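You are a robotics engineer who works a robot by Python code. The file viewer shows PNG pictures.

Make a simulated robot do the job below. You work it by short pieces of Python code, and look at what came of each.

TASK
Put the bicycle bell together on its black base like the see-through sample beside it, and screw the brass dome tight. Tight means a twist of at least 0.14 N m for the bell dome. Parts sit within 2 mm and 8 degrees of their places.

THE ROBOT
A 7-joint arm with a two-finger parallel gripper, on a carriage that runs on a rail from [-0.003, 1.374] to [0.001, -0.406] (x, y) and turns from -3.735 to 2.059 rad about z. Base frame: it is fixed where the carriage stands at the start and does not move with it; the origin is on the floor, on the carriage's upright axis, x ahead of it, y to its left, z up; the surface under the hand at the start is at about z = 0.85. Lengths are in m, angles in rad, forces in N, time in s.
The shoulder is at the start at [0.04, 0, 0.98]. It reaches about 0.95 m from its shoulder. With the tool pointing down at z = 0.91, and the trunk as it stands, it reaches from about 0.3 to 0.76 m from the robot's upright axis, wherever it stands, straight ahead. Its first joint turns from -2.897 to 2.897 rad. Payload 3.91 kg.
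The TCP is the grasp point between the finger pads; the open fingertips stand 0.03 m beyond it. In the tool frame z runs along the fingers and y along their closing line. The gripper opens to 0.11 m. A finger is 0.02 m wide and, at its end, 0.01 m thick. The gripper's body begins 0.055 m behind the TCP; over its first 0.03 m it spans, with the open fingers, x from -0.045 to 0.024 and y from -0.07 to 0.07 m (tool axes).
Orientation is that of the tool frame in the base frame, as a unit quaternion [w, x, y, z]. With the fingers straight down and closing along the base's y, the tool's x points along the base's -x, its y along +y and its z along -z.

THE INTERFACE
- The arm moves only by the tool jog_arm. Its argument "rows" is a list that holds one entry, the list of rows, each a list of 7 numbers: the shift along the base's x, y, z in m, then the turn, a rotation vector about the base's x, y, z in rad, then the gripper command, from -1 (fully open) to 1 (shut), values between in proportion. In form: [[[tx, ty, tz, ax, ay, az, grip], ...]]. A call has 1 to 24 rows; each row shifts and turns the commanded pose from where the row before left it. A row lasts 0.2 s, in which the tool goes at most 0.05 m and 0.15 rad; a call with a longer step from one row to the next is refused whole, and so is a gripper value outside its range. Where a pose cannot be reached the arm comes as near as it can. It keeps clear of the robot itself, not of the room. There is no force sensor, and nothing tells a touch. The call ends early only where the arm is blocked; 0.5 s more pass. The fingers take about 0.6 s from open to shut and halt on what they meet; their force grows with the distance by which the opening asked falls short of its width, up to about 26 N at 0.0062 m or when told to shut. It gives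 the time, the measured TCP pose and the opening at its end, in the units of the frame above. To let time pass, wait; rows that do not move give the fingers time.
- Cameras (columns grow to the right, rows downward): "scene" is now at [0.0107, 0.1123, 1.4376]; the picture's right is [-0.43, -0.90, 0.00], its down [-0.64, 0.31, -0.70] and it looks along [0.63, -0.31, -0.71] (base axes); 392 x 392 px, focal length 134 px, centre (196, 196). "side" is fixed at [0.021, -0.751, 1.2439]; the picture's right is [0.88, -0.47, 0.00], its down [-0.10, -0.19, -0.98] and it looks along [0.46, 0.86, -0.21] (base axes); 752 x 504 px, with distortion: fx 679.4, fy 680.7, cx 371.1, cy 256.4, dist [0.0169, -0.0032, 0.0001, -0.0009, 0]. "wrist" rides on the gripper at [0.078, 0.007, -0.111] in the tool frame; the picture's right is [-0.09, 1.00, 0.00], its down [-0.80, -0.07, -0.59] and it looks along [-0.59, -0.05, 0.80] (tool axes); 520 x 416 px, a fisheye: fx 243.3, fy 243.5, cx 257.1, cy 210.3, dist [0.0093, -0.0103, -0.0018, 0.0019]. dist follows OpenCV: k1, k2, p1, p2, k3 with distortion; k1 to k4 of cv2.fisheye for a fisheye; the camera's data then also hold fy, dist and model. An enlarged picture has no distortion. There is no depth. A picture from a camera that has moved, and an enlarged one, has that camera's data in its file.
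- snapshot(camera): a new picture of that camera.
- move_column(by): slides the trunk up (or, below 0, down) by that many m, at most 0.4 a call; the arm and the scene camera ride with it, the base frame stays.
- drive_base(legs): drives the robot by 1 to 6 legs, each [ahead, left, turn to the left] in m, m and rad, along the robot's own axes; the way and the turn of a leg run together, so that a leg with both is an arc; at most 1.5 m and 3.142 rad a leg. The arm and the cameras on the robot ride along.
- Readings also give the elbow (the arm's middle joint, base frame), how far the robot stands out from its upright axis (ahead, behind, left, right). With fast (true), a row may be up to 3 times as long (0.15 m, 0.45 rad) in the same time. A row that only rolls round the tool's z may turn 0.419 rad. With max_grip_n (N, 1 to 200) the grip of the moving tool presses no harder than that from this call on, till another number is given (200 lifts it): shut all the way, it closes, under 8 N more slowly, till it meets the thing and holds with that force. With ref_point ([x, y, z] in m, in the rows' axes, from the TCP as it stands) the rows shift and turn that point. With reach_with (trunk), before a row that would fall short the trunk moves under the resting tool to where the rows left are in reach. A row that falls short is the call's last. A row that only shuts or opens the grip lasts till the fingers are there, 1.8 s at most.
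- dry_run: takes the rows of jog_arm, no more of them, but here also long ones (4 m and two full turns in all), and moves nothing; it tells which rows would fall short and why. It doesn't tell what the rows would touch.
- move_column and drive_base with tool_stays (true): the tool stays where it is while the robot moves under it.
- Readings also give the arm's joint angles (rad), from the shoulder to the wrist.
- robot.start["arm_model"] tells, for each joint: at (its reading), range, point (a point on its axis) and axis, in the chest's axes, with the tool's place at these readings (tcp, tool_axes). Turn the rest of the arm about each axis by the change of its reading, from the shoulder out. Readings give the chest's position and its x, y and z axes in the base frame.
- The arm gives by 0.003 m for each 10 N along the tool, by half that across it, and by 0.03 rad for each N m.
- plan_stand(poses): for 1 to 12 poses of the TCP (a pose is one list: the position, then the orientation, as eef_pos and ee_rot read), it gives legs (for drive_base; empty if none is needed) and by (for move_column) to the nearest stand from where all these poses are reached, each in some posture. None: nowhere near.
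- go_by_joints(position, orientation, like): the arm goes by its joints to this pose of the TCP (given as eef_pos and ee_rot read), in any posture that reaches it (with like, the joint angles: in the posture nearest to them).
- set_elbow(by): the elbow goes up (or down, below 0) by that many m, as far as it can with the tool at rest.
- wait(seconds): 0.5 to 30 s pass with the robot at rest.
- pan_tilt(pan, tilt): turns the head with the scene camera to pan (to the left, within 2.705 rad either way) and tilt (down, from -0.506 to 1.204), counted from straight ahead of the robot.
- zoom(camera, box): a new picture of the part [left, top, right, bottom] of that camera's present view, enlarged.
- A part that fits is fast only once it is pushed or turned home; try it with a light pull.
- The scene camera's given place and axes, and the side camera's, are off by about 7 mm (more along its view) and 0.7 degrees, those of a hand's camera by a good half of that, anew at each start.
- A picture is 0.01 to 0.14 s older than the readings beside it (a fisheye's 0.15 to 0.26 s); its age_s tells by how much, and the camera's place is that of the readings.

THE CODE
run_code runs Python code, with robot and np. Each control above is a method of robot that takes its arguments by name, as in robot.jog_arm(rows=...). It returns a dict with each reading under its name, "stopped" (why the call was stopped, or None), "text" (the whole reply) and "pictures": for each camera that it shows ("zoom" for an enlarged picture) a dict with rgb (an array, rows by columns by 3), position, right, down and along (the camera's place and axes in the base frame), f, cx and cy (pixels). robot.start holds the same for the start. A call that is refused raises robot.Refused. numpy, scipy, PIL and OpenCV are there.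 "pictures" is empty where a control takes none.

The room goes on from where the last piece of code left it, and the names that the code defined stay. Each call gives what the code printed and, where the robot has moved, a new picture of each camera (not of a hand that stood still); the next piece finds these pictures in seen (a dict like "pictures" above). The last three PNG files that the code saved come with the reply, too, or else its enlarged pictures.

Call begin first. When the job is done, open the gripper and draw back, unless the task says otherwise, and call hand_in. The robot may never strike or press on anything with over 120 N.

Request:
begin()

```text
The code runs in /workdir/runs/start0.
time: 0.0
eef_pos: [0.4014, -0.2825, 1.2513]
ee_rot: [0.001, 0.0, 1.0, 0.0]
width: 0.11
joint angles: [1.065, 0.232, 0.538, 1.15, -0.12, 1.789, -0.565]
elbow: [0.1147, -0.094, 1.3427]
trunk travel left (down, up): [-0.425, 0.165]
robot x, y, heading: [-0.0026, 0.0019, -0.003]
stands out: [0.456, 0.209, 1.584, 0.616]
chest position: [-0.0006, 0.0002, 0.9807]
chest axes: [[1.0, 0.0, 0.0], [0.0, 1.0, 0.0], [0.0, 0.0, 1.0]]
head pan, tilt: [-0.45, 0.792]
at 0 s; pictures: scene, wrist, side
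```

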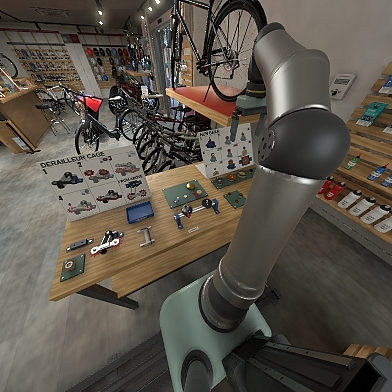

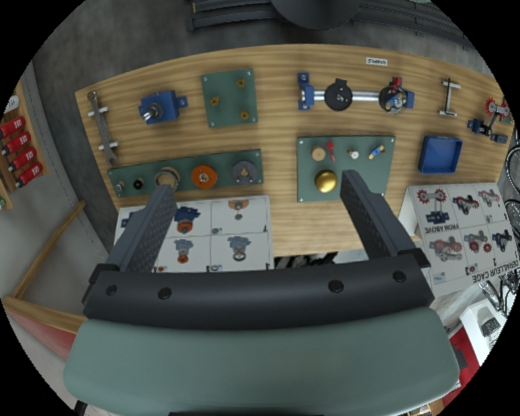

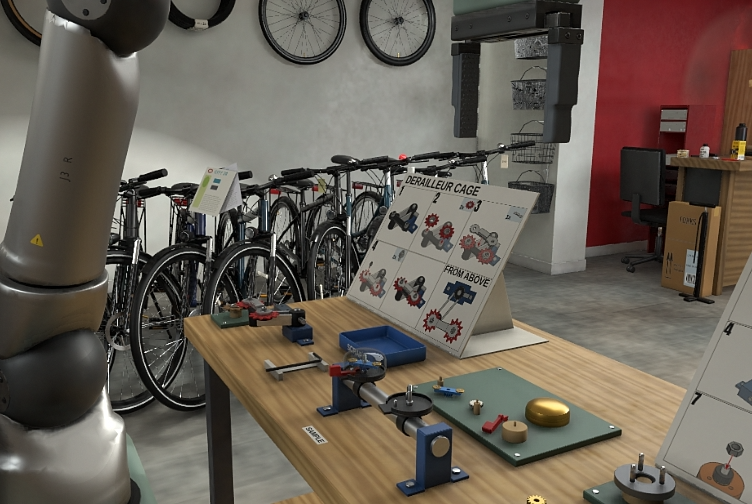

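```python
from PIL import Image
import cv2, json
print({k:(v if k!='pictures' else None) for k,v in robot.start.items()})
def save(p,name):
    Image.fromarray(p['rgb']).save(name)
r=robot.zoom(camera='side',box=[310,330,470,470]); save(r['pictures']['zoom'],'a.png'); print({k:v for k,v in r['pictures']['zoom'].items() if k!='rgb'}, r['pictures']['zoom']['rgb'].shape)
r=robot.zoom(camera='side',box=[420,350,600,470]); save(r['pictures']['zoom'],'b.png')
r=robot.zoom(camera='wrist',box=[285,55,425,205]); save(r['pictures']['zoom'],'c.png'); print({k:v for k,v in r['pictures']['zoom'].items() if k!='rgb'}, r['pictures']['zoom']['rgb'].shape)
```

```text
{'stopped': None, 'text': 'time: 0.0\neef_pos: [0.4014, -0.2825, 1.2513]\nee_rot: [0.001, 0.0, 1.0, 0.0]\nwidth: 0.11\njoint angles: [1.065, 0.232, 0.538, 1.15, -0.12, 1.789, -0.565]\nelbow: [0.1147, -0.094, 1.3427]\ntrunk travel left (down, up): [-0.425, 0.165]\nrobot x, y, heading: [-0.0026, 0.0019, -0.003]\nstands out: [0.456, 0.209, 1.584, 0.616]\nchest position: [-0.0006, 0.0002, 0.9807]\nchest axes: [[1.0, 0.0, 0.0], [0.0, 1.0, 0.0], [0.0, 0.0, 1.0]]\nhead pan, tilt: [-0.45, 0.792]', 'time': 0.0, 'eef_pos': [0.4014, -0.2825, 1.2513], 'ee_rot': [0.001, 0.0, 1.0, 0.0], 'width': 0.11, 'joint angles': [1.065, 0.232, 0.538, 1.15, -0.12, 1.789, -0.565], 'elbow': [0.1147, -0.094, 1.3427], 'trunk travel left (down, up)': [-0.425, 0.165], 'robot x, y, heading': [-0.0026, 0.0019, -0.003], 'stands out': [0.456, 0.209, 1.584, 0.616], 'chest position': [-0.0006, 0.0002, 0.9807], 'chest axes': [[1.0, 0.0, 0.0], [0.0, 1.0, 0.0], [0.0, 0.0, 1.0]], 'head pan, tilt': [-0.45, 0.792], 'pictures': None, 'arm_model': {'at': [1.06465, 0.23248, 0.53739, 1.15017, -0.12078, 1.78861, -0.56479], 'range': [[-2.86234, 2.86234], [-1.46608, 2.05949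], [-2.56563, 2.56563], [0.03491, 2.56563], [-2.86234, 2.86234], [-2.00713, 2.00713], [-3.00197, 3.00197]], 'point': [[0.04, 0.0, -0.16], [0.04, 0.0, 0.0], [0.0527, -0.023, 0.1109], [0.1147, -0.0948, 0.3623], [0.2003, -0.1546, 0.4239], [0.4021, -0.2826, 0.477], [0.4021, -0.2826, 0.407]], 'axis': [[0.0, 0.0, -1.0], [0.8746, 0.4848, 0.0], [0.1117, -0.2015, 0.9731], [0.5098, 0.8522, 0.1179], [0.8242, -0.5231, 0.2167], [0.5358, 0.8443, 0.0003], [0.0006, 0.0, -1.0]], 'slides': [False, False, False, False, False, False, False], 'tcp': [0.4022, -0.2826, 0.272], 'tool_axes': [[-1.0, 0.0007, -0.0006], [0.0007, 1.0, 0.0], [0.0006, 0.0, -1.0]]}}
{'position': array([ 0.021 , -0.751 ,  1.2439]), 'right': array([ 0.8807, -0.4738,  0.    ]), 'down': array([-0.0998, -0.1855, -0.9776]), 'along': array([ 0.4631,  0.8609, -0.2106]), 'f': 2453.6, 'cx': 307.5, 'cy': -265.2, 'age_s': 0.086} (503, 752, 3)
{'position': array([ 0.324 , -0.2751,  1.3656]), 'right': array([ 8.830e-02,  9.961e-01, -4.000e-04]), 'down': array([ 0.8008, -0.0707,  0.5948]), 'along': array([ 0.5925, -0.0528, -0.8038]), 'f': 573.6, 'cx': -61.3, 'cy': 532.4, 'age_s': 0.236} (520, 520, 3)
at 0 s; pictures: a.png, b.png, c.png
```

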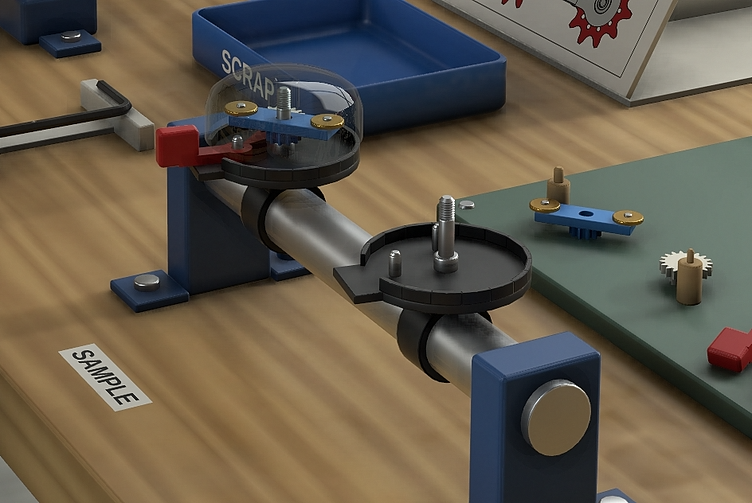

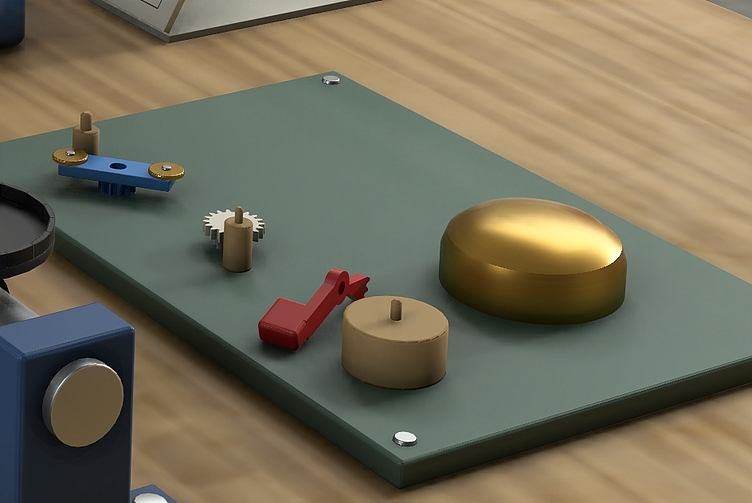

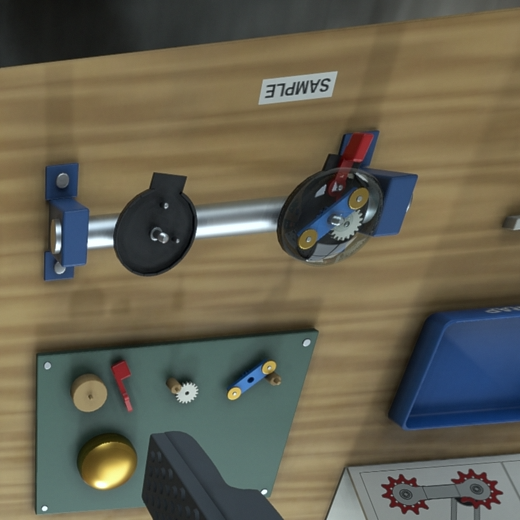

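```python
r=robot.zoom(camera='side',box=[322,342,398,392]); save(r['pictures']['zoom'],'a.png')
r=robot.zoom(camera='side',box=[462,392,537,448]); save(r['pictures']['zoom'],'b.png')
r=robot.zoom(camera='side',box=[375,372,470,425]); save(r['pictures']['zoom'],'c.png')
```

```text
at 0 s; pictures: a.png, b.png, c.png
```

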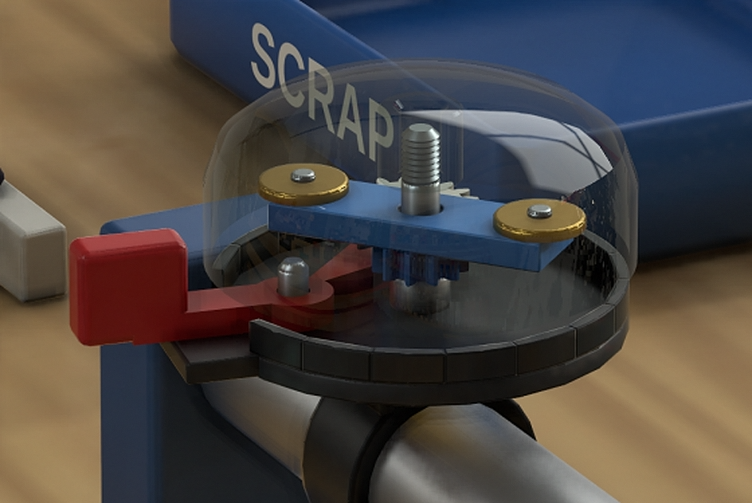

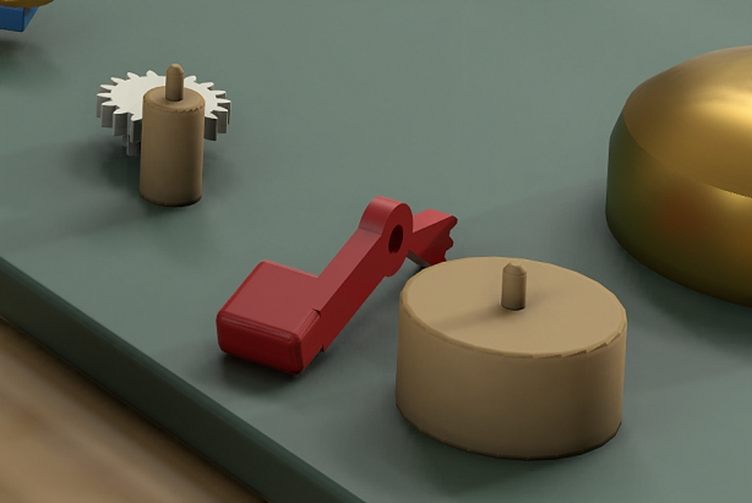

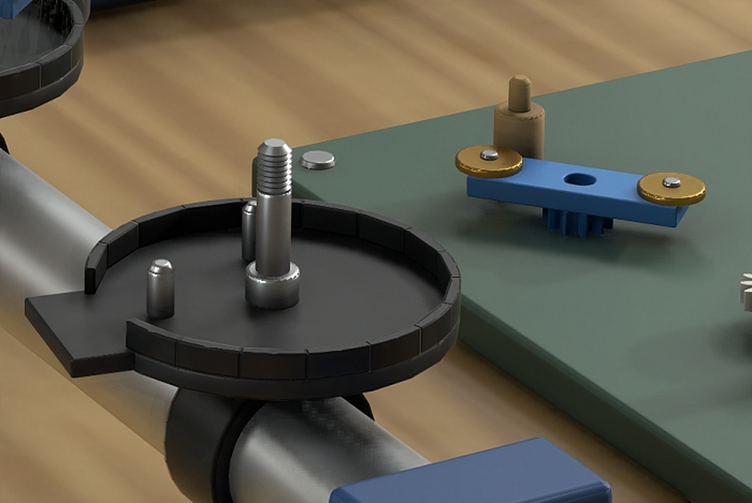

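```python
from scipy.spatial.transform import Rotation as Rot
from scipy.optimize import least_squares
np.set_printoptions(precision=4,suppress=True,linewidth=160)
def q2R(q): return Rot.from_quat([q[1],q[2],q[3],q[0]]).as_matrix()
def R2q(R):
    q=Rot.from_matrix(R).as_quat(); return np.array([q[3],q[0],q[1],q[2]])
def camR(p): 
    M=np.stack([p['right'],p['down'],p['along']],1); u,s,vt=np.linalg.svd(M); return u@vt
def ray(p,u,v):
    fy=p.get('fy',p['f'])
    K=np.array([[p['f'],0,p['cx']],[0,fy,p['cy']],[0,0,1.]])
    pt=np.array([[[u,v]]],float)
    if 'dist' in p and len(p['dist'])==4:
        xy=cv2.fisheye.undistortPoints(pt,K,np.array(p['dist'],float))[0,0]
    elif 'dist' in p:
        xy=cv2.undistortPoints(pt,K,np.array(p['dist'],float))[0,0]
    else: xy=np.array([(u-p['cx'])/p['f'],(v-p['cy'])/fy])
    d=camR(p)@np.array([xy[0],xy[1],1]); return np.array(p['position']),d/np.linalg.norm(d)
def onz(p,u,v,z):
    o,d=ray(p,u,v); return o+d*(z-o[2])/d[2]
def tri(rays):
    A=np.zeros((3,3));b=np.zeros(3)
    for o,d in rays:
        M=np.eye(3)-np.outer(d,d);A+=M;b+=M@o
    X=np.linalg.solve(A,b)
    return X,[float(np.linalg.norm(np.cross(X-o,d))) for o,d in rays]
P=robot.start['pictures']
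for k in P: print(k,{a:b for a,b in P[k].items() if a!='rgb'})
S=P['side'];W=P['wrist']
for n,s,w in [('dome',(547,410),(325.5,181)),('bigpost',(515,423),(318.5,154.5)),('post',(410,386),(340,98)),('gear',(476,403),(354.5,154.5)),('rotor',(449,390),(377,152)),('trayc',(517,457),(301,143)),('sample',(363,355),(391,102))]:
    print(n,tri([ray(S,*s),ray(W,*w)]))
```

```text
scene {'position': array([0.0107, 0.1123, 1.4376]), 'right': array([-0.4346, -0.9006,  0.    ]), 'down': array([-0.6411,  0.3094, -0.7023]), 'along': array([ 0.6325, -0.3052, -0.7119]), 'f': 134.2, 'cx': 196.0, 'cy': 196.0, 'age_s': 0.027}
wrist {'position': array([ 0.324 , -0.2751,  1.3656]), 'right': array([ 0.0883,  0.9961, -0.0004]), 'down': array([ 0.8008, -0.0707,  0.5948]), 'along': array([ 0.5925, -0.0528, -0.8038]), 'f': 243.3, 'cx': 257.1, 'cy': 210.3, 'fy': 243.5, 'dist': array([ 0.0093, -0.0103, -0.0018,  0.0019]), 'model': 'fisheye', 'age_s': 0.236}
side {'position': array([ 0.021 , -0.751 ,  1.2439]), 'right': array([ 0.8807, -0.4738,  0.    ]), 'down': array([-0.0998, -0.1855, -0.9776]), 'along': array([ 0.4631,  0.8609, -0.2106]), 'f': 679.4, 'cx': 371.1, 'cy': 256.4, 'fy': 680.7, 'dist': array([ 0.0169, -0.0032,  0.0001, -0.0009,  0.    ]), 'model': 'radial', 'age_s': 0.086}
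dome (array([ 0.6186, -0.1329,  0.8614]), [0.003446535333911081, 0.0034465353339111627])
bigpost (array([ 0.5446, -0.1556,  0.8694]), [0.002568397999890445, 0.0025683979998904877])
post (array([ 0.4045, -0.1338,  0.937 ]), [0.0010743845551525889, 0.0010743845551526012])
gear (array([ 0.5542, -0.0635,  0.8566]), [0.0018479882774613697, 0.0018479882774612671])
rotor (array([ 0.5514, -0.002 ,  0.8525]), [0.0007578261549014714, 0.0007578261549016212])
trayc (array([ 0.5218, -0.1909,  0.8472]), [0.00459571782522416, 0.004595717825224214])
sample (array([ 0.4043, -0.0268,  0.9386]), [0.004795134992337879, 0.004795134992337896])
at 0 s; pictures: none, as the robot has not moved
```

```python
import pickle,time
R0=np.array([[-1,0,0],[0,1,0],[0,0,-1.]])
st={'r':robot.start,'g':-1.0}
LOG=[]
def pose(r=None):
    r=r or st['r']; return np.array(r['eef_pos']),q2R(r['ee_rot'])
def Rz(a): return Rot.from_euler('z',a,degrees=True).as_matrix()
def Ry(a): return Rot.from_euler('y',a,degrees=True).as_matrix()
def Rx(a): return Rot.from_euler('x',a,degrees=True).as_matrix()
def rv(R): return Rot.from_matrix(R).as_rotvec()
def jog(rows,**k):
    r=robot.jog_arm(rows=[[list(map(float,x)) for x in rows]],**k); st['r']=r; st['g']=rows[-1][6]
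    if r['stopped']: print('STOPPED',r['stopped'],r['text'])
    return r
def mkrows(p0,Ra,p,R,g,step=0.04,astep=0.12):
    dp=np.array(p)-p0; dr=rv(R@Ra.T)
    n=max(1,int(np.ceil(max(np.linalg.norm(dp)/step,np.linalg.norm(dr)/astep))))
    return [list(dp/n)+list(dr/n)+[g]]*n
def go(p,R=None,g=None,step=0.04,astep=0.12,v=True,**k):
    p0,Ra=pose()
    if R is None: R=Ra
    if g is None: g=st['g']
    rows=mkrows(p0,Ra,p,R,g,step,astep)
    for i in range(0,len(rows),24):
        r=jog(rows[i:i+24],**k)
        if r['stopped']: break
    p1,R1=pose()
    if v: print('at',p1,'err mm',(p1-np.array(p))*1000,'rot err deg',np.degrees(rv(R1@R.T)),'w',r['width'],'t',r['time'])
    return r
r=go([0.45,-0.09,1.08],R0)
print(r['text'], r['pictures'].keys())
```

```text
at [ 0.451  -0.0888  1.0802] err mm [1.  1.2 0.2] rot err deg [-0.1146  0.     -0.1146] w 0.11 t 1.9
time: 1.9
eef_pos: [0.451, -0.0888, 1.0802]
ee_rot: [0.0, 0.001, 1.0, -0.001]
width: 0.11
joint angles: [0.826, 0.091, 0.654, 1.799, -0.061, 1.271, -0.154]
elbow: [0.0983, -0.0316, 1.3563]
joints allow a turn about the tool's z of: [3.142, -3.84]
trunk travel left (down, up): [-0.425, 0.165]
robot x, y, heading: [-0.0026, 0.0019, -0.003]
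stands out: [0.496, 0.209, 1.584, 0.616]
chest position: [-0.0007, 0.0002, 0.9807]
chest axes: [[1.0, 0.0, 0.0002], [0.0, 1.0, 0.0001], [-0.0002, -0.0001, 1.0]]
head pan, tilt: [-0.45, 0.792] dict_keys([])
at 2 s; pictures: scene, wrist, side
```

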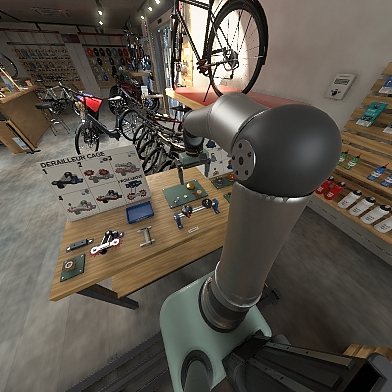

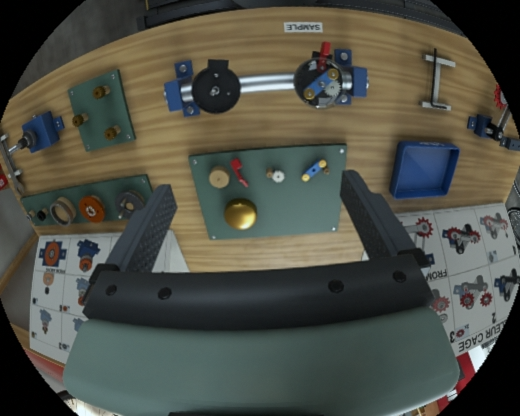

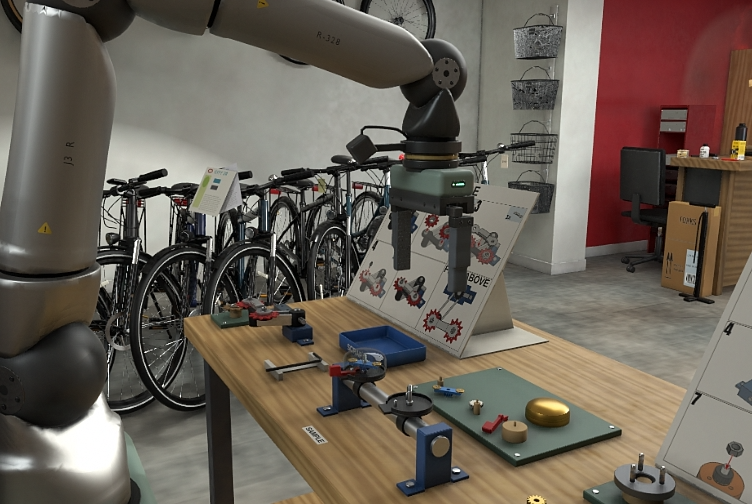

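```python
Wd=P['wrist']
KW=np.array([[Wd['f'],0,Wd['cx']],[0,Wd['fy'],Wd['cy']],[0,0,1.]]); DW=np.array(Wd['dist'],float)
p_,R_=pose(robot.start)
tC=R_.T@(np.array(Wd['position'])-p_); RC=R_.T@camR(Wd)   # nominal camera in tool frame
print(tC,RC)
def wpix(X):
    p,R=pose(); c=(R@RC).T@(np.array(X)-(p+R@tC))
    return cv2.fisheye.projectPoints(c.reshape(1,1,3),np.zeros(3),np.zeros(3),KW,DW)[0][0,0]
def spix(X):
    c=camR(S).T@(np.array(X)-S['position'])
    return np.array([S['f']*c[0]/c[2]+S['cx'],S['fy']*c[1]/c[2]+S['cy']])
VIEWS=[]
def zbox(box,cam='wrist',name=None):
    r=robot.zoom(camera=cam,box=[float(b) for b in box]); z=dict(r['pictures']['zoom']); z['tcp']=pose(); z['cam']=cam; z['box']=box
    z['id']=len(VIEWS); VIEWS.append(z)
    if name: save(z,name)
    return z
def look(X,size=87,name=None,cam='wrist'):
    u,v=wpix(X) if cam=='wrist' else spix(X)
    Wm,Hm=(520,416) if cam=='wrist' else (752,504)
    sx=size if cam=='wrist' else size*1.49
    l=np.clip(u-sx/2,0,Wm-sx); t=np.clip(v-size/2,0,Hm-size)
    return zbox([round(l),round(t),round(l+sx),round(t+size)],cam,name)
SAM=np.array([0.404,-0.027,0.925]); BAS=np.array([0.404,-0.134,0.92])
r=go([0.404,-0.035,1.02],Ry(36)@R0)
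z=look(SAM,110,'a.png'); print({k:v for k,v in z.items() if k!='rgb'})
r=go([0.404,-0.14,1.02],Ry(36)@R0)
z=look(BAS,110,'b.png'); print({k:v for k,v in z.items() if k!='rgb'})
```

```text
[ 0.0772  0.0074 -0.1145] [[-0.0883 -0.8019 -0.5909]
 [ 0.9961 -0.0707 -0.0528]
 [ 0.0006 -0.5932  0.805 ]]
at [ 0.4023 -0.0392  1.0198] err mm [-1.7 -4.2 -0.2] rot err deg [-0.0354  0.2536 -0.109 ] w 0.11 t 3.5
{'position': array([ 0.4058, -0.0315,  1.1564]), 'right': array([ 0.0715,  0.9961, -0.0503]), 'down': array([ 0.9975, -0.0712,  0.0085]), 'along': array([ 0.005 , -0.0508, -0.9987]), 'f': 1097.2, 'cx': 172.8, 'cy': 285.7, 'age_s': 0.215, 'tcp': (array([ 0.4023, -0.0392,  1.0198]), array([[-0.8064,  0.0019, -0.5914],
       [ 0.0019,  1.    ,  0.0006],
       [ 0.5914, -0.0006, -0.8064]])), 'cam': 'wrist', 'box': [220, 150, 330, 260], 'id': 0}
at [ 0.4024 -0.1378  1.0225] err mm [-1.6  2.2  2.5] rot err deg [ 0.2179  0.1091 -0.0708] w 0.11 t 4.4
{'position': array([ 0.4046, -0.1302,  1.1577]), 'right': array([ 0.0732,  0.9961, -0.0483]), 'down': array([ 0.9973, -0.0729,  0.0093]), 'along': array([ 0.0057, -0.0489, -0.9988]), 'f': 1106.0, 'cx': 216.3, 'cy': 285.6, 'age_s': 0.228, 'tcp': (array([ 0.4024, -0.1378,  1.0225]), array([[-0.8079,  0.0012, -0.5893],
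       [-0.0012,  1.    ,  0.0038],
       [ 0.5893,  0.0038, -0.8079]])), 'cam': 'wrist', 'box': [211, 150, 321, 260], 'id': 1}
at 4 s; pictures: scene, wrist, side, a.png, b.png
```

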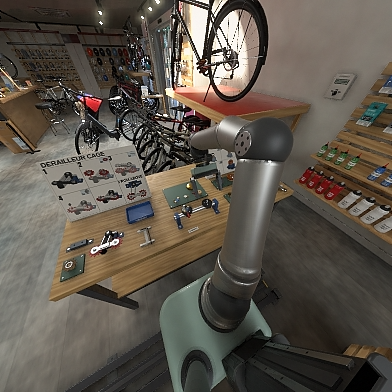

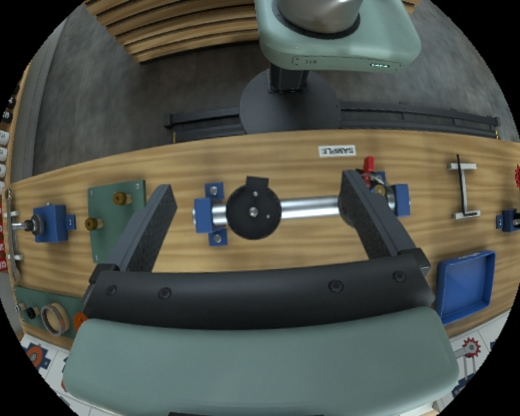

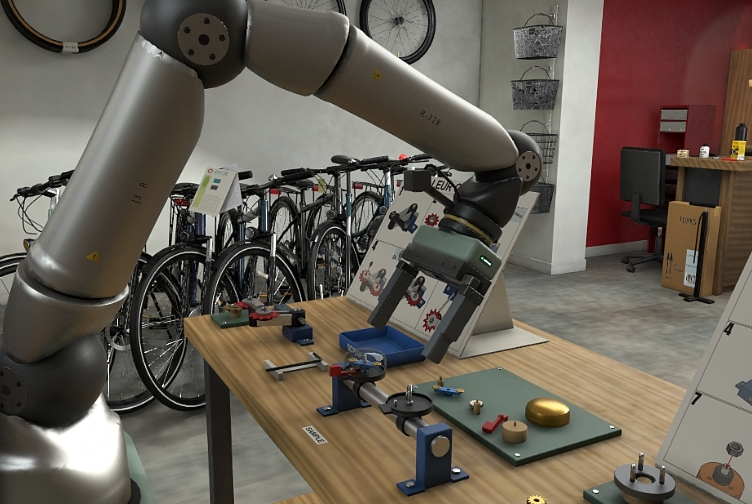

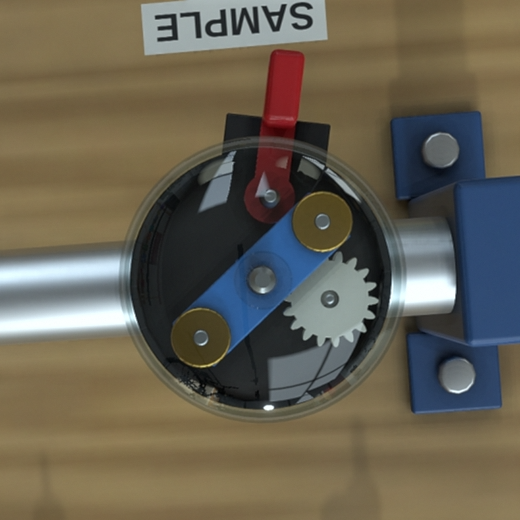

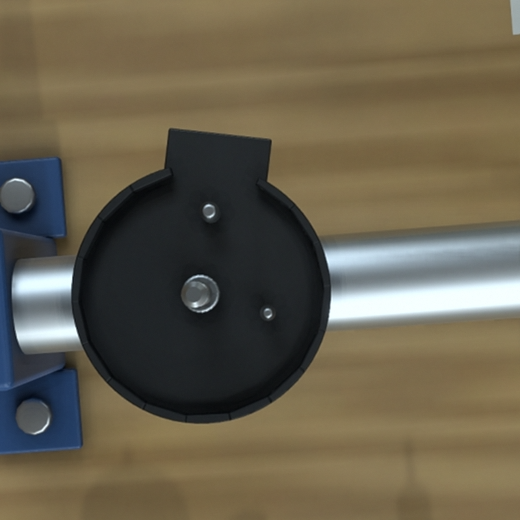

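```python
def info(tag=''):
    r=robot.snapshot(camera='wrist'); 
    w=r['pictures']['wrist']
    if 'eef_pos' in r: st['r']=r
    p,R=pose()
    print(tag,r.get('time'),p,np.degrees(rv(R@R0.T)),'cam in tool',R.T@(w['position']-p),np.degrees(rv((R@RC).T@camR(w))), 'cam',w['position'])
    return r
r=info(); print(r['text'])
for i in range(3):
    st['r']=robot.wait(seconds=0.5); info()
for i in range(4):
    jog([[0,0,0,0,0,0,-1]]); print(pose()[0]); info('zero')
for i in range(4):
    jog([[0,0.001,0,0,0,0,-1]]); print(pose()[0]); info('1mm')
```

```text
None [ 0.4024 -0.1378  1.0225] [ 0.233  36.1091  0.    ] cam in tool [ 0.0779  0.0081 -0.1105] [-0.1626  0.0205  0.0592] cam [ 0.4046 -0.1302  1.1577]
taken
 None [ 0.4026 -0.138   1.0222] [ 0.1165 36.1091  0.    ] cam in tool [ 0.0766  0.0088 -0.111 ] [-0.1632  0.029   0.0547] cam [ 0.4061 -0.1295  1.157 ]
 None [ 0.4026 -0.1379  1.0222] [ 0.1165 36.1091  0.    ] cam in tool [ 0.0766  0.0088 -0.111 ] [-0.1634  0.0232  0.0547] cam [ 0.4061 -0.1294  1.157 ]
 None [ 0.4026 -0.1379  1.0222] [ 0.1165 36.1091  0.    ] cam in tool [ 0.0766  0.0088 -0.111 ] [-0.1692  0.0234  0.0579] cam [ 0.4061 -0.1294  1.157 ]
[ 0.4026 -0.1379  1.0222]
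zero None [ 0.4026 -0.1379  1.0222] [ 0.1165 36.1091  0.    ] cam in tool [ 0.0766  0.0088 -0.111 ] [-0.1661  0.0234  0.0606] cam [ 0.4061 -0.1294  1.157 ]
[ 0.4026 -0.1379  1.0222]
zero None [ 0.4026 -0.1379  1.0222] [ 0.1165 36.1091  0.    ] cam in tool [ 0.0766  0.0088 -0.111 ] [-0.1634  0.0232  0.0577] cam [ 0.4061 -0.1294  1.157 ]
[ 0.4026 -0.1379  1.0222]
zero None [ 0.4026 -0.1379  1.0222] [ 0.1165 36.1091  0.    ] cam in tool [ 0.0766  0.0088 -0.111 ] [-0.1633  0.0232  0.0606] cam [ 0.4061 -0.1294  1.157 ]
[ 0.4026 -0.1379  1.0222]
zero None [ 0.4026 -0.1379  1.0222] [ 0.1165 36.1091  0.    ] cam in tool [ 0.0766  0.0088 -0.111 ] [-0.1692  0.0234  0.0579] cam [ 0.4061 -0.1294  1.157 ]
[ 0.403  -0.1365  1.0212]
1mm None [ 0.403  -0.1365  1.0212] [ 0.1165 36.1091  0.    ] cam in tool [ 0.079   0.0094 -0.1129] [-0.19   -0.0879  0.0755] cam [ 0.4057 -0.1274  1.159 ]
[ 0.4036 -0.1345  1.0196]
1mm None [ 0.4036 -0.1345  1.0196] [ 0.1165 36.1091 -0.1165] cam in tool [ 0.0801  0.0076 -0.1133] [-0.0762  0.0535 -0.0993] cam [ 0.4057 -0.1271  1.1583]
[ 0.4061 -0.1337  1.0207]
1mm None [ 0.4061 -0.1337  1.0207] [ 0.1165 36.1091 -0.1165] cam in tool [ 0.0796  0.008  -0.1113] [-0.15    0.0018 -0.1119] cam [ 0.4074 -0.1259  1.1576]
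[ 0.4062 -0.1336  1.0207]
1mm None [ 0.4062 -0.1336  1.0207] [ 0.1165 36.1091  0.    ] cam in tool [ 0.0796  0.008  -0.1114] [-0.1467 -0.0231 -0.0089] cam [ 0.4075 -0.1259  1.1576]
at 9 s; pictures: scene, wrist, side
```

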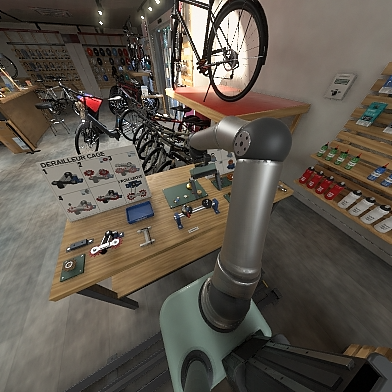

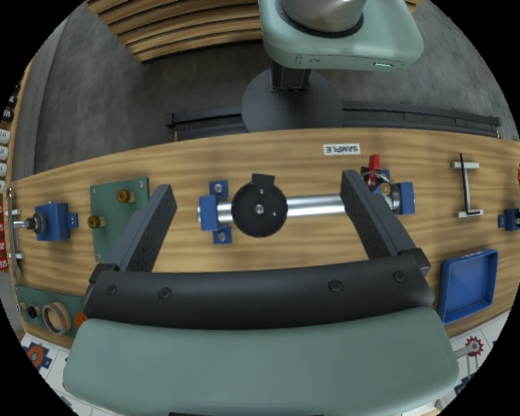

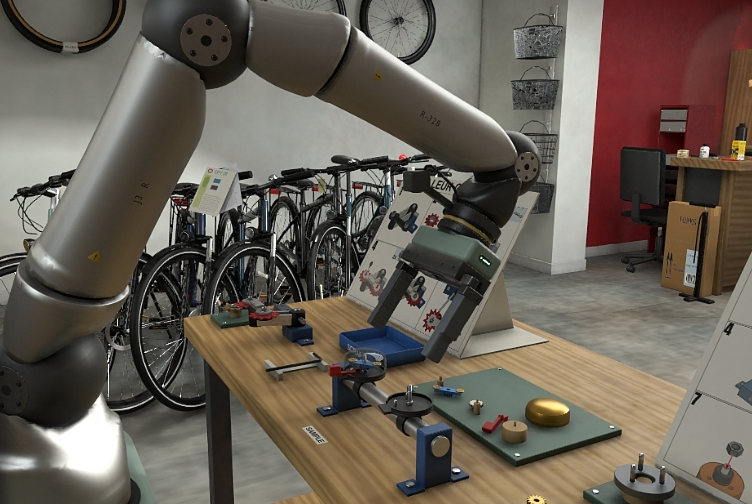

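```python
def gray(z): return cv2.cvtColor(z['rgb'],cv2.COLOR_RGB2GRAY).astype(np.float32)
def shift(a,b):
    w=np.eye(2,3,dtype=np.float32)
    s,_=cv2.phaseCorrelate(gray(a),gray(b)); w[:,2]=s
    try: c,w=cv2.findTransformECC(gray(a),gray(b),w,cv2.MOTION_EUCLIDEAN,(3,100,1e-6),None,5)
    except Exception as e: print('ecc fail')
    return w@np.array([260,260,1.])-260, np.degrees(np.arctan2(w[1,0],w[0,0]))
box=[216,165,303,252]
z0=zbox(box); print(z0['f'])
k=0.24/z0['f']*1000
def chk(tag):
    z=zbox(box); s,a=shift(z0,z); print(tag,'shift mm',s*k,'rot',round(a,3),'eef',pose()[0],'t',st['r']['time'])
chk('same')
st['r']=robot.wait(seconds=1); chk('wait')
for i in range(2):
    jog([[0,0,0,0,0,0,-1]]); chk('zero')
for i in range(4):
    jog([[0,-0.0005,0,0,0,0,-1]]); chk('-0.5y'); st['r']=robot.wait(seconds=0.5); chk('   wait')
for i in range(4):
    jog([[0,0.0005,0,0,0,0,-1]]+[[0,0,0,0,0,0,-1]]*2); chk('+0.5y')
jog([[0,0.03,0.02,0,0,0,-1]]);jog([[0,-0.03,-0.02,0,0,0,-1]]); chk('trip'); st['r']=robot.wait(seconds=0.5); chk('   wait');st['r']=robot.wait(seconds=1); chk('   wait')
jog([[0.03,-0.03,0.0,0,0,0,-1]]);jog([[-0.03,0.03,0,0,0,0,-1]]); chk('trip'); st['r']=robot.wait(seconds=0.5); chk('   wait');st['r']=robot.wait(seconds=1); chk('   wait')
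```

```text
1422.2
same shift mm [-0.0018 -0.0021] rot -0.0 eef [ 0.4062 -0.1336  1.0207] t 8.8
wait shift mm [-0.4832 -0.1661] rot -0.032 eef [ 0.4053 -0.1321  1.0216] t 9.8
zero shift mm [-0.4894 -0.1714] rot -0.028 eef [ 0.4053 -0.1321  1.0216] t 10.1
zero shift mm [-0.488  -0.1795] rot -0.028 eef [ 0.4053 -0.1321  1.0216] t 10.4
-0.5y shift mm [-0.4952 -0.1807] rot -0.028 eef [ 0.4053 -0.1321  1.0216] t 10.7
   wait shift mm [-0.4963 -0.1822] rot -0.029 eef [ 0.4053 -0.1321  1.0216] t 11.2
-0.5y shift mm [-0.4017 -0.2553] rot -0.025 eef [ 0.4063 -0.1343  1.0198] t 11.8
   wait shift mm [ 0.8487 -0.7404] rot -0.051 eef [ 0.4063 -0.1342  1.0197] t 12.3
-0.5y shift mm [ 0.8176 -0.7386] rot -0.048 eef [ 0.4062 -0.1342  1.0197] t 12.5
   wait shift mm [ 0.8256 -0.7452] rot -0.049 eef [ 0.4063 -0.1342  1.0198] t 13.0
-0.5y shift mm [ 0.8166 -0.7371] rot -0.052 eef [ 0.4062 -0.1342  1.0197] t 13.3
   wait shift mm [ 0.835  -0.7364] rot -0.05 eef [ 0.4062 -0.1342  1.0198] t 13.8
+0.5y shift mm [ 0.8317 -0.7416] rot -0.049 eef [ 0.4062 -0.1342  1.0197] t 14.5
+0.5y shift mm [-0.544  -0.0758] rot -0.025 eef [ 0.4046 -0.132   1.02  ] t 15.2
+0.5y shift mm [ 0.136  -0.3627] rot -0.027 eef [ 0.4046 -0.1321  1.02  ] t 15.9
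+0.5y shift mm [-0.7958 -0.7281] rot -0.112 eef [ 0.4058 -0.1321  1.0205] t 16.6
trip shift mm [-3.8054  0.6622] rot -0.133 eef [ 0.4048 -0.1312  1.0192] t 17.8
   wait shift mm [-1.0035  0.4161] rot 0.004 eef [ 0.405  -0.1313  1.0192] t 18.3
   wait shift mm [-1.0629  0.3823] rot 0.018 eef [ 0.405  -0.1313  1.0193] t 19.3
trip shift mm [ 0.2191 -2.9389] rot -0.145 eef [ 0.4072 -0.1323  1.0194] t 20.5
   wait shift mm [-1.7483 -1.4032] rot -0.161 eef [ 0.4072 -0.132   1.0193] t 21.0
   wait shift mm [-1.7053 -1.4298] rot -0.163 eef [ 0.4072 -0.1321  1.0193] t 22.0
at 22 s; pictures: scene, wrist, side, 080_zoom.png, 082_zoom.png, 084_zoom.png
```

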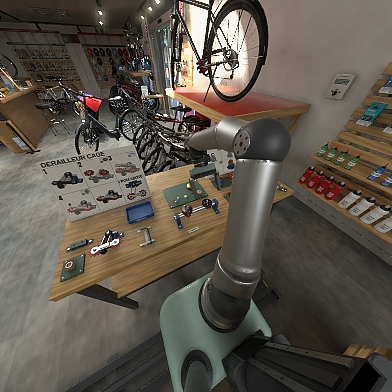

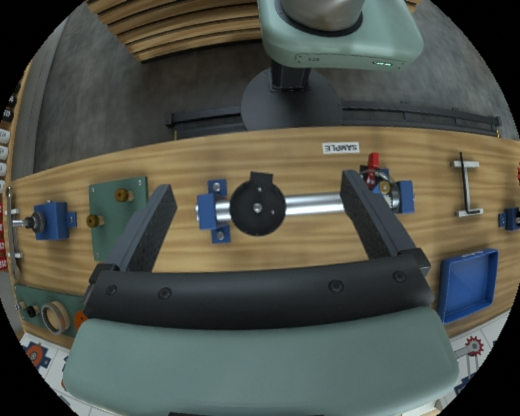

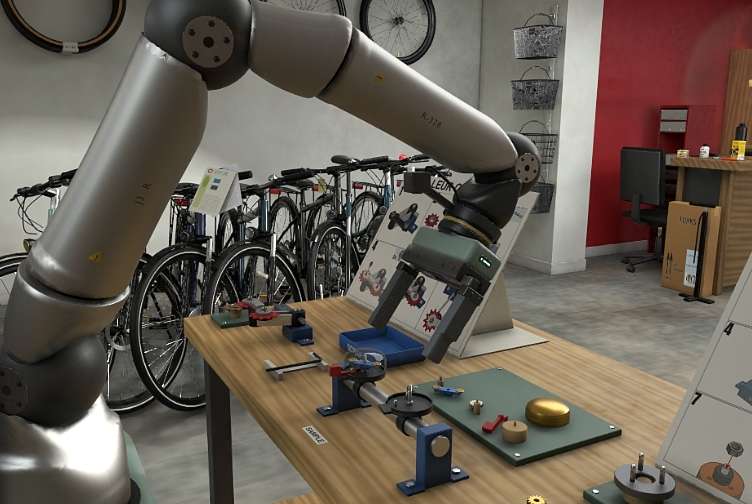

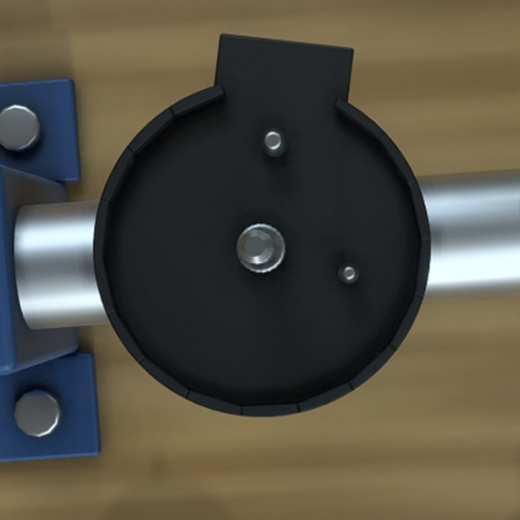

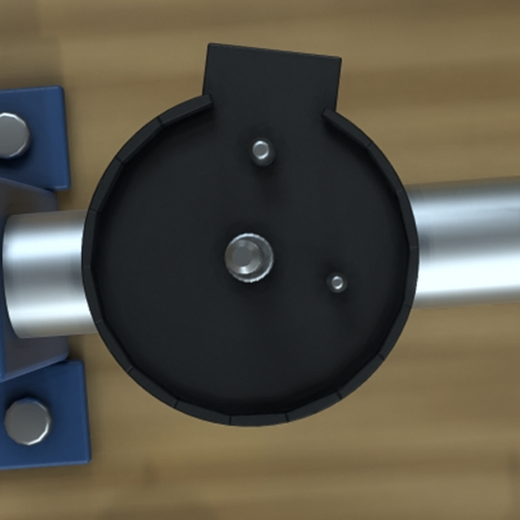

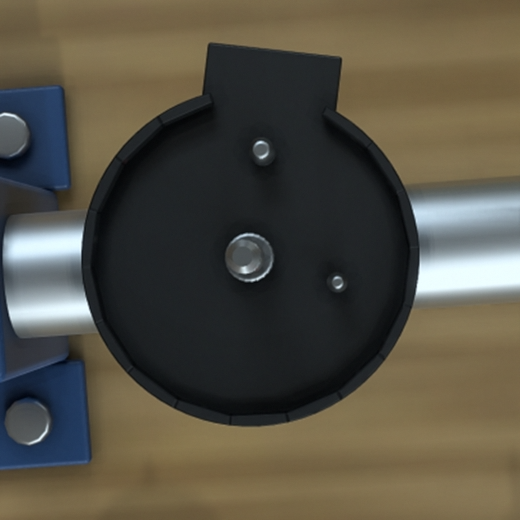

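```python
for n,uv in [('der bl',(346,296)),('der br',(459,359)),('right bl',(655,464)),('tray far',(498,370)),('tray right',(621,432)),('tray near',(517,464))]:
    print(n,onz(S,*uv,0.84))
Sc=P['scene']
print('der tr',tri([ray(S,539,192),ray(Sc,135,144)]),'der tl',tri([ray(S,405,177),ray(Sc,39,164)]))
def settle(s=0.6):
    st['r']=robot.wait(seconds=s); return st['r']
FR=[]
def frame(tiles=True,extra=()):
    r=robot.snapshot(camera='wrist'); w=dict(r['pictures']['wrist']); 
    f={'raw':w,'tcp':pose(),'q':np.array(st['r']['joint angles']),'tiles':[],'width':st['r']['width'],'id':len(FR)}
    if tiles:
        for t in (20,140):
            for l in (20,140,260,380):
                f['tiles'].append(zbox([l,t,l+130,t+130]))
    FR.append(f); return f
t0=time.time(); f=frame(); print(time.time()-t0)
Image.fromarray(np.vstack([np.hstack([t['rgb'] for t in f['tiles'][:4]]),np.hstack([t['rgb'] for t in f['tiles'][4:]])])).save('a.png')
for t in f['tiles']: print(t['f'],t['cx'],t['cy'],t['along'],t['position'])
import os; print(os.cpu_count(), cv2.__version__)
```

```text
der bl [0.6624 0.5591 0.84  ]
der br [0.6553 0.1199 0.84  ]
right bl [ 0.6572 -0.2679  0.84  ]
tray far [0.6814 0.0506 0.84  ]
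tray right [ 0.6859 -0.1922  0.84  ]
tray near [ 0.5151 -0.1924  0.84  ]
der tr (array([0.7953, 0.1014, 1.1143]), [0.003145448373424012, 0.003145448373424292]) der tl (array([0.7919, 0.5214, 1.1044]), [0.0042531355588922804, 0.0042531355588922405])
12.358551263809204
277.5 595.0 595.0 [ 0.0034 -0.0518 -0.9987] [ 0.4083 -0.1258  1.1558]
605.1 446.8 673.0 [ 0.0034 -0.0518 -0.9987] [ 0.4083 -0.1258  1.1558]
576.3 23.6 665.4 [ 0.0034 -0.0518 -0.9987] [ 0.4083 -0.1258  1.1558]
278.4 -77.2 596.9 [ 0.0034 -0.0518 -0.9987] [ 0.4083 -0.1258  1.1558]
480.4 745.7 277.8 [ 0.0034 -0.0518 -0.9987] [ 0.4083 -0.1258  1.1558]
875.4 471.3 282.4 [ 0.0034 -0.0518 -0.9987] [ 0.4083 -0.1258  1.1558]
845.6 -10.1 282.1 [ 0.0034 -0.0518 -0.9987] [ 0.4083 -0.1258  1.1558]
413.5 -228.3 276.9 [ 0.0034 -0.0518 -0.9987] [ 0.4083 -0.1258  1.1558]
2 4.12.0
at 22 s; pictures: none, as the robot has not moved
```

View /workdir/runs/start0/a.png

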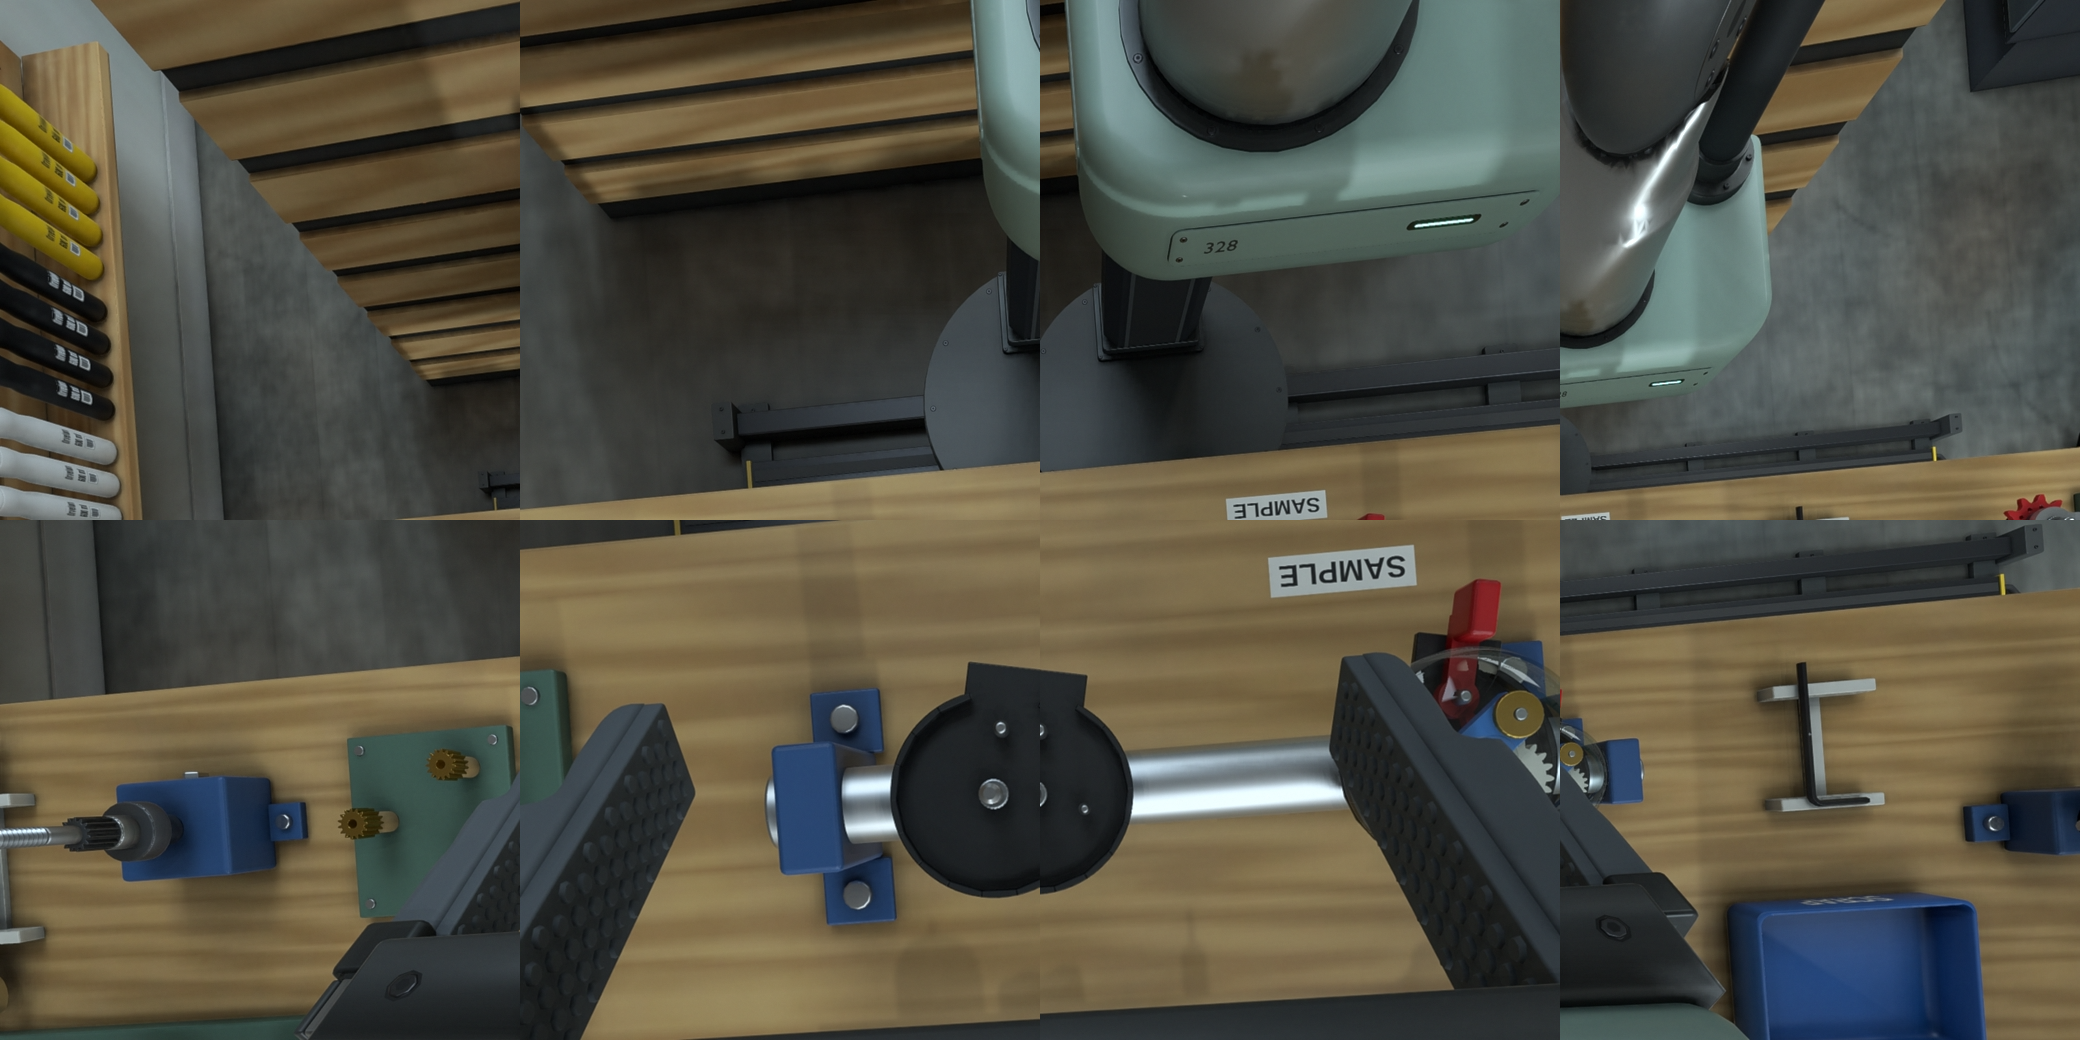

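```python
cmd={'p':np.array([0.4060,-0.1322,1.0200]),'R':pose()[1]}
def mv(p=None,R=None,g=None,step=0.04,astep=0.12,v=True,s=0.6,**k):
    p=cmd['p'] if p is None else np.array(p,float); R=cmd['R'] if R is None else R
    if g is None: g=st['g']
    rows=mkrows(cmd['p'],cmd['R'],p,R,g,step,astep)
    for i in range(0,len(rows),24):
        r=jog(rows[i:i+24],**k)
        if r['stopped']: 
            cmd['p'],cmd['R']=pose(); raise RuntimeError('stopped')
    cmd['p'],cmd['R']=p.copy(),R.copy()
    if s: settle(s)
    p1,R1=pose()
    if v: print('at',p1,'err mm',np.round((p1-p)*1000,1),'rot err',np.round(np.degrees(rv(R1@R.T)),2),'w',st['r']['width'],'t',st['r']['time'])
    return r
def frame(boxes=None,X=None):
    r=robot.snapshot(camera='wrist'); w=dict(r['pictures']['wrist']); 
    f={'raw':w,'tcp':pose(),'cmd':(cmd['p'].copy(),cmd['R'].copy()),'q':np.array(st['r']['joint angles']),'tiles':[],'width':st['r']['width'],'id':len(FR)}
    if boxes is None: boxes=[[l,t,l+130,t+130] for t in (20,140) for l in (20,140,260,380)]
    for b in boxes: 
        z=zbox(b); z['fr']=f['id']; f['tiles'].append(z)
    FR.append(f); return f
def flook(f,X,size=87,name=None):
    z=look(X,size,name); z['fr']=f['id']; f['tiles'].append(z); return z
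LEV=np.array([0.54,-0.123,0.855]);GEA=np.array([0.554,-0.0635,0.857]);ROT=np.array([0.551,-0.002,0.855]);DOM=np.array([0.615,-0.133,0.86])
mv([0.404,-0.035,1.0],Ry(36)@R0); f=frame(); flook(f,SAM,87)
mv([0.55,-0.04,0.94],Ry(36)@R0); f=frame(); flook(f,ROT,87,'a.png'); flook(f,GEA,60,'b.png')
mv([0.55,-0.13,0.94],Ry(36)@R0); f=frame(); flook(f,LEV,87,'c.png'); flook(f,DOM,87)
```

```text
at [ 0.4038 -0.0336  0.9996] err mm [-0.2  1.4 -0.4] rot err [-0.15 -0.36  0.29] w 0.11 t 23.6
at [ 0.547  -0.0394  0.9408] err mm [-3.   0.6  0.8] rot err [-0.15 -0.36  0.29] w 0.11 t 25.4
at [ 0.5463 -0.1321  0.9415] err mm [-3.7 -2.1  1.5] rot err [-0.18 -0.36  0.18] w 0.11 t 26.9
at 27 s; pictures: scene, wrist, side, a.png, b.png, c.png
```

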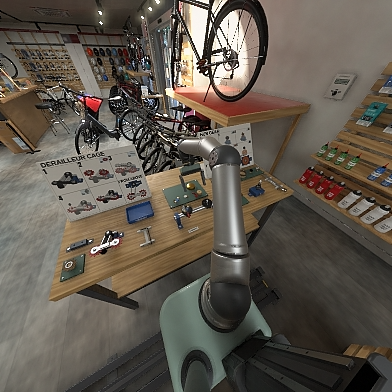

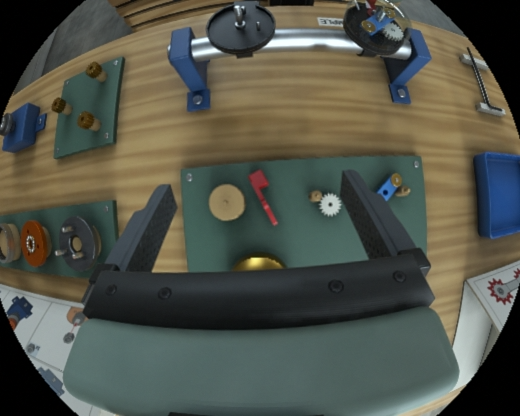

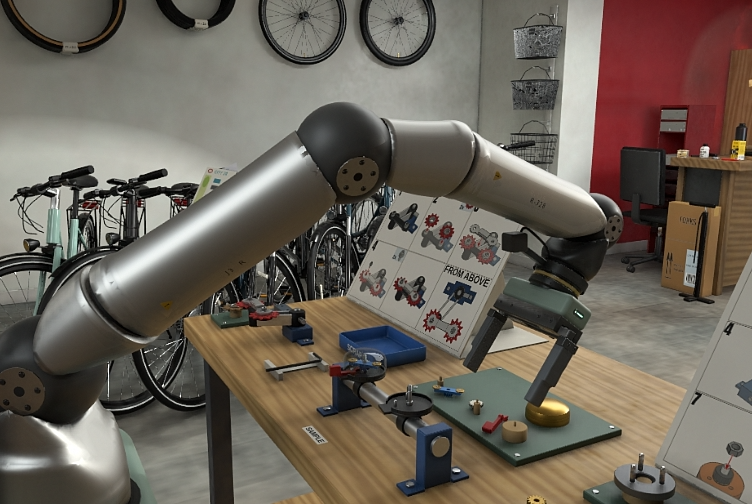

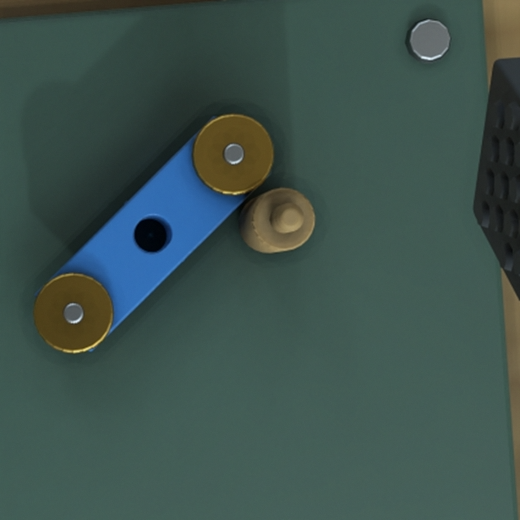

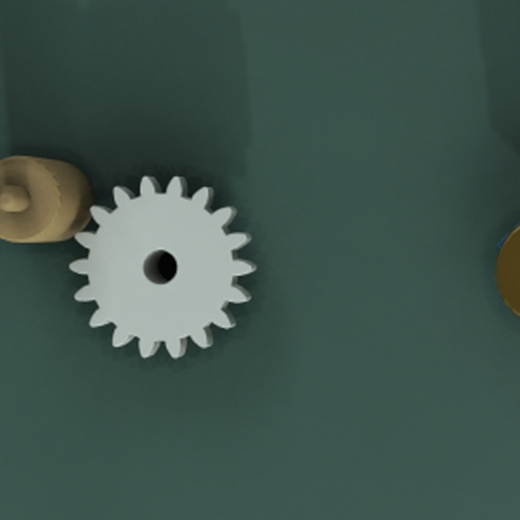

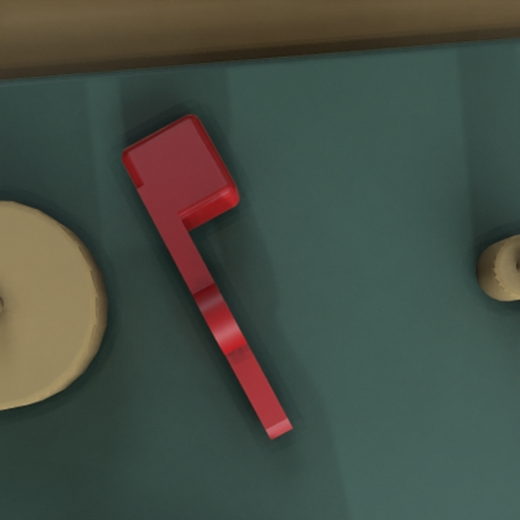

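```python
mv([0.55,-0.12,0.95],R0); f=frame(); flook(f,LEV,70,'a.png'); flook(f,DOM,87); flook(f,GEA,60); flook(f,BAS,120)
mv([0.55,-0.10,0.95],Rz(75)@R0); f=frame(); flook(f,LEV,70,'b.png'); flook(f,GEA,60); flook(f,ROT,60); flook(f,DOM,87)
mv([0.55,-0.10,0.98],R0,s=0)
mv([0.55,-0.10,0.95],Rz(-70)@R0); f=frame(); flook(f,LEV,70,'c.png'); flook(f,GEA,60); flook(f,DOM,87)
print(st['r']['text'])
```

```text
at [ 0.5497 -0.1212  0.9509] err mm [-0.3 -1.2  0.9] rot err [ 0.11 -0.34  0.23] w 0.11 t 29.1
at [ 0.5486 -0.1     0.9508] err mm [-1.4  0.   0.8] rot err [ 0.32 -0.04  0.21] w 0.11 t 32.3
at [ 0.5507 -0.1011  0.9803] err mm [ 0.7 -1.1  0.3] rot err [-0.11 -0.46  0.11] w 0.11 t 35.0
at [ 0.5506 -0.0999  0.9514] err mm [0.6 0.1 1.4] rot err [-0.16 -0.03  0.36] w 0.11 t 38.3
time: 38.3
eef_pos: [0.5506, -0.0999, 0.9514]
ee_rot: [0.001, 0.571, 0.821, -0.001]
width: 0.11
joint angles: [0.545, 0.463, 0.466, 1.688, -0.237, 1.047, 1.216]
elbow: [0.2211, -0.0903, 1.3042]
trunk travel left (down, up): [-0.425, 0.165]
robot x, y, heading: [-0.0026, 0.0019, -0.003]
stands out: [0.619, 0.209, 1.584, 0.616]
chest position: [-0.0001, 0.0012, 0.9806]
chest axes: [[1.0, 0.0, 0.0], [0.0, 1.0, 0.0], [0.0, 0.0, 1.0]]
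head pan, tilt: [-0.45, 0.792]
at 38 s; pictures: scene, wrist, side, a.png, b.png, c.png
```

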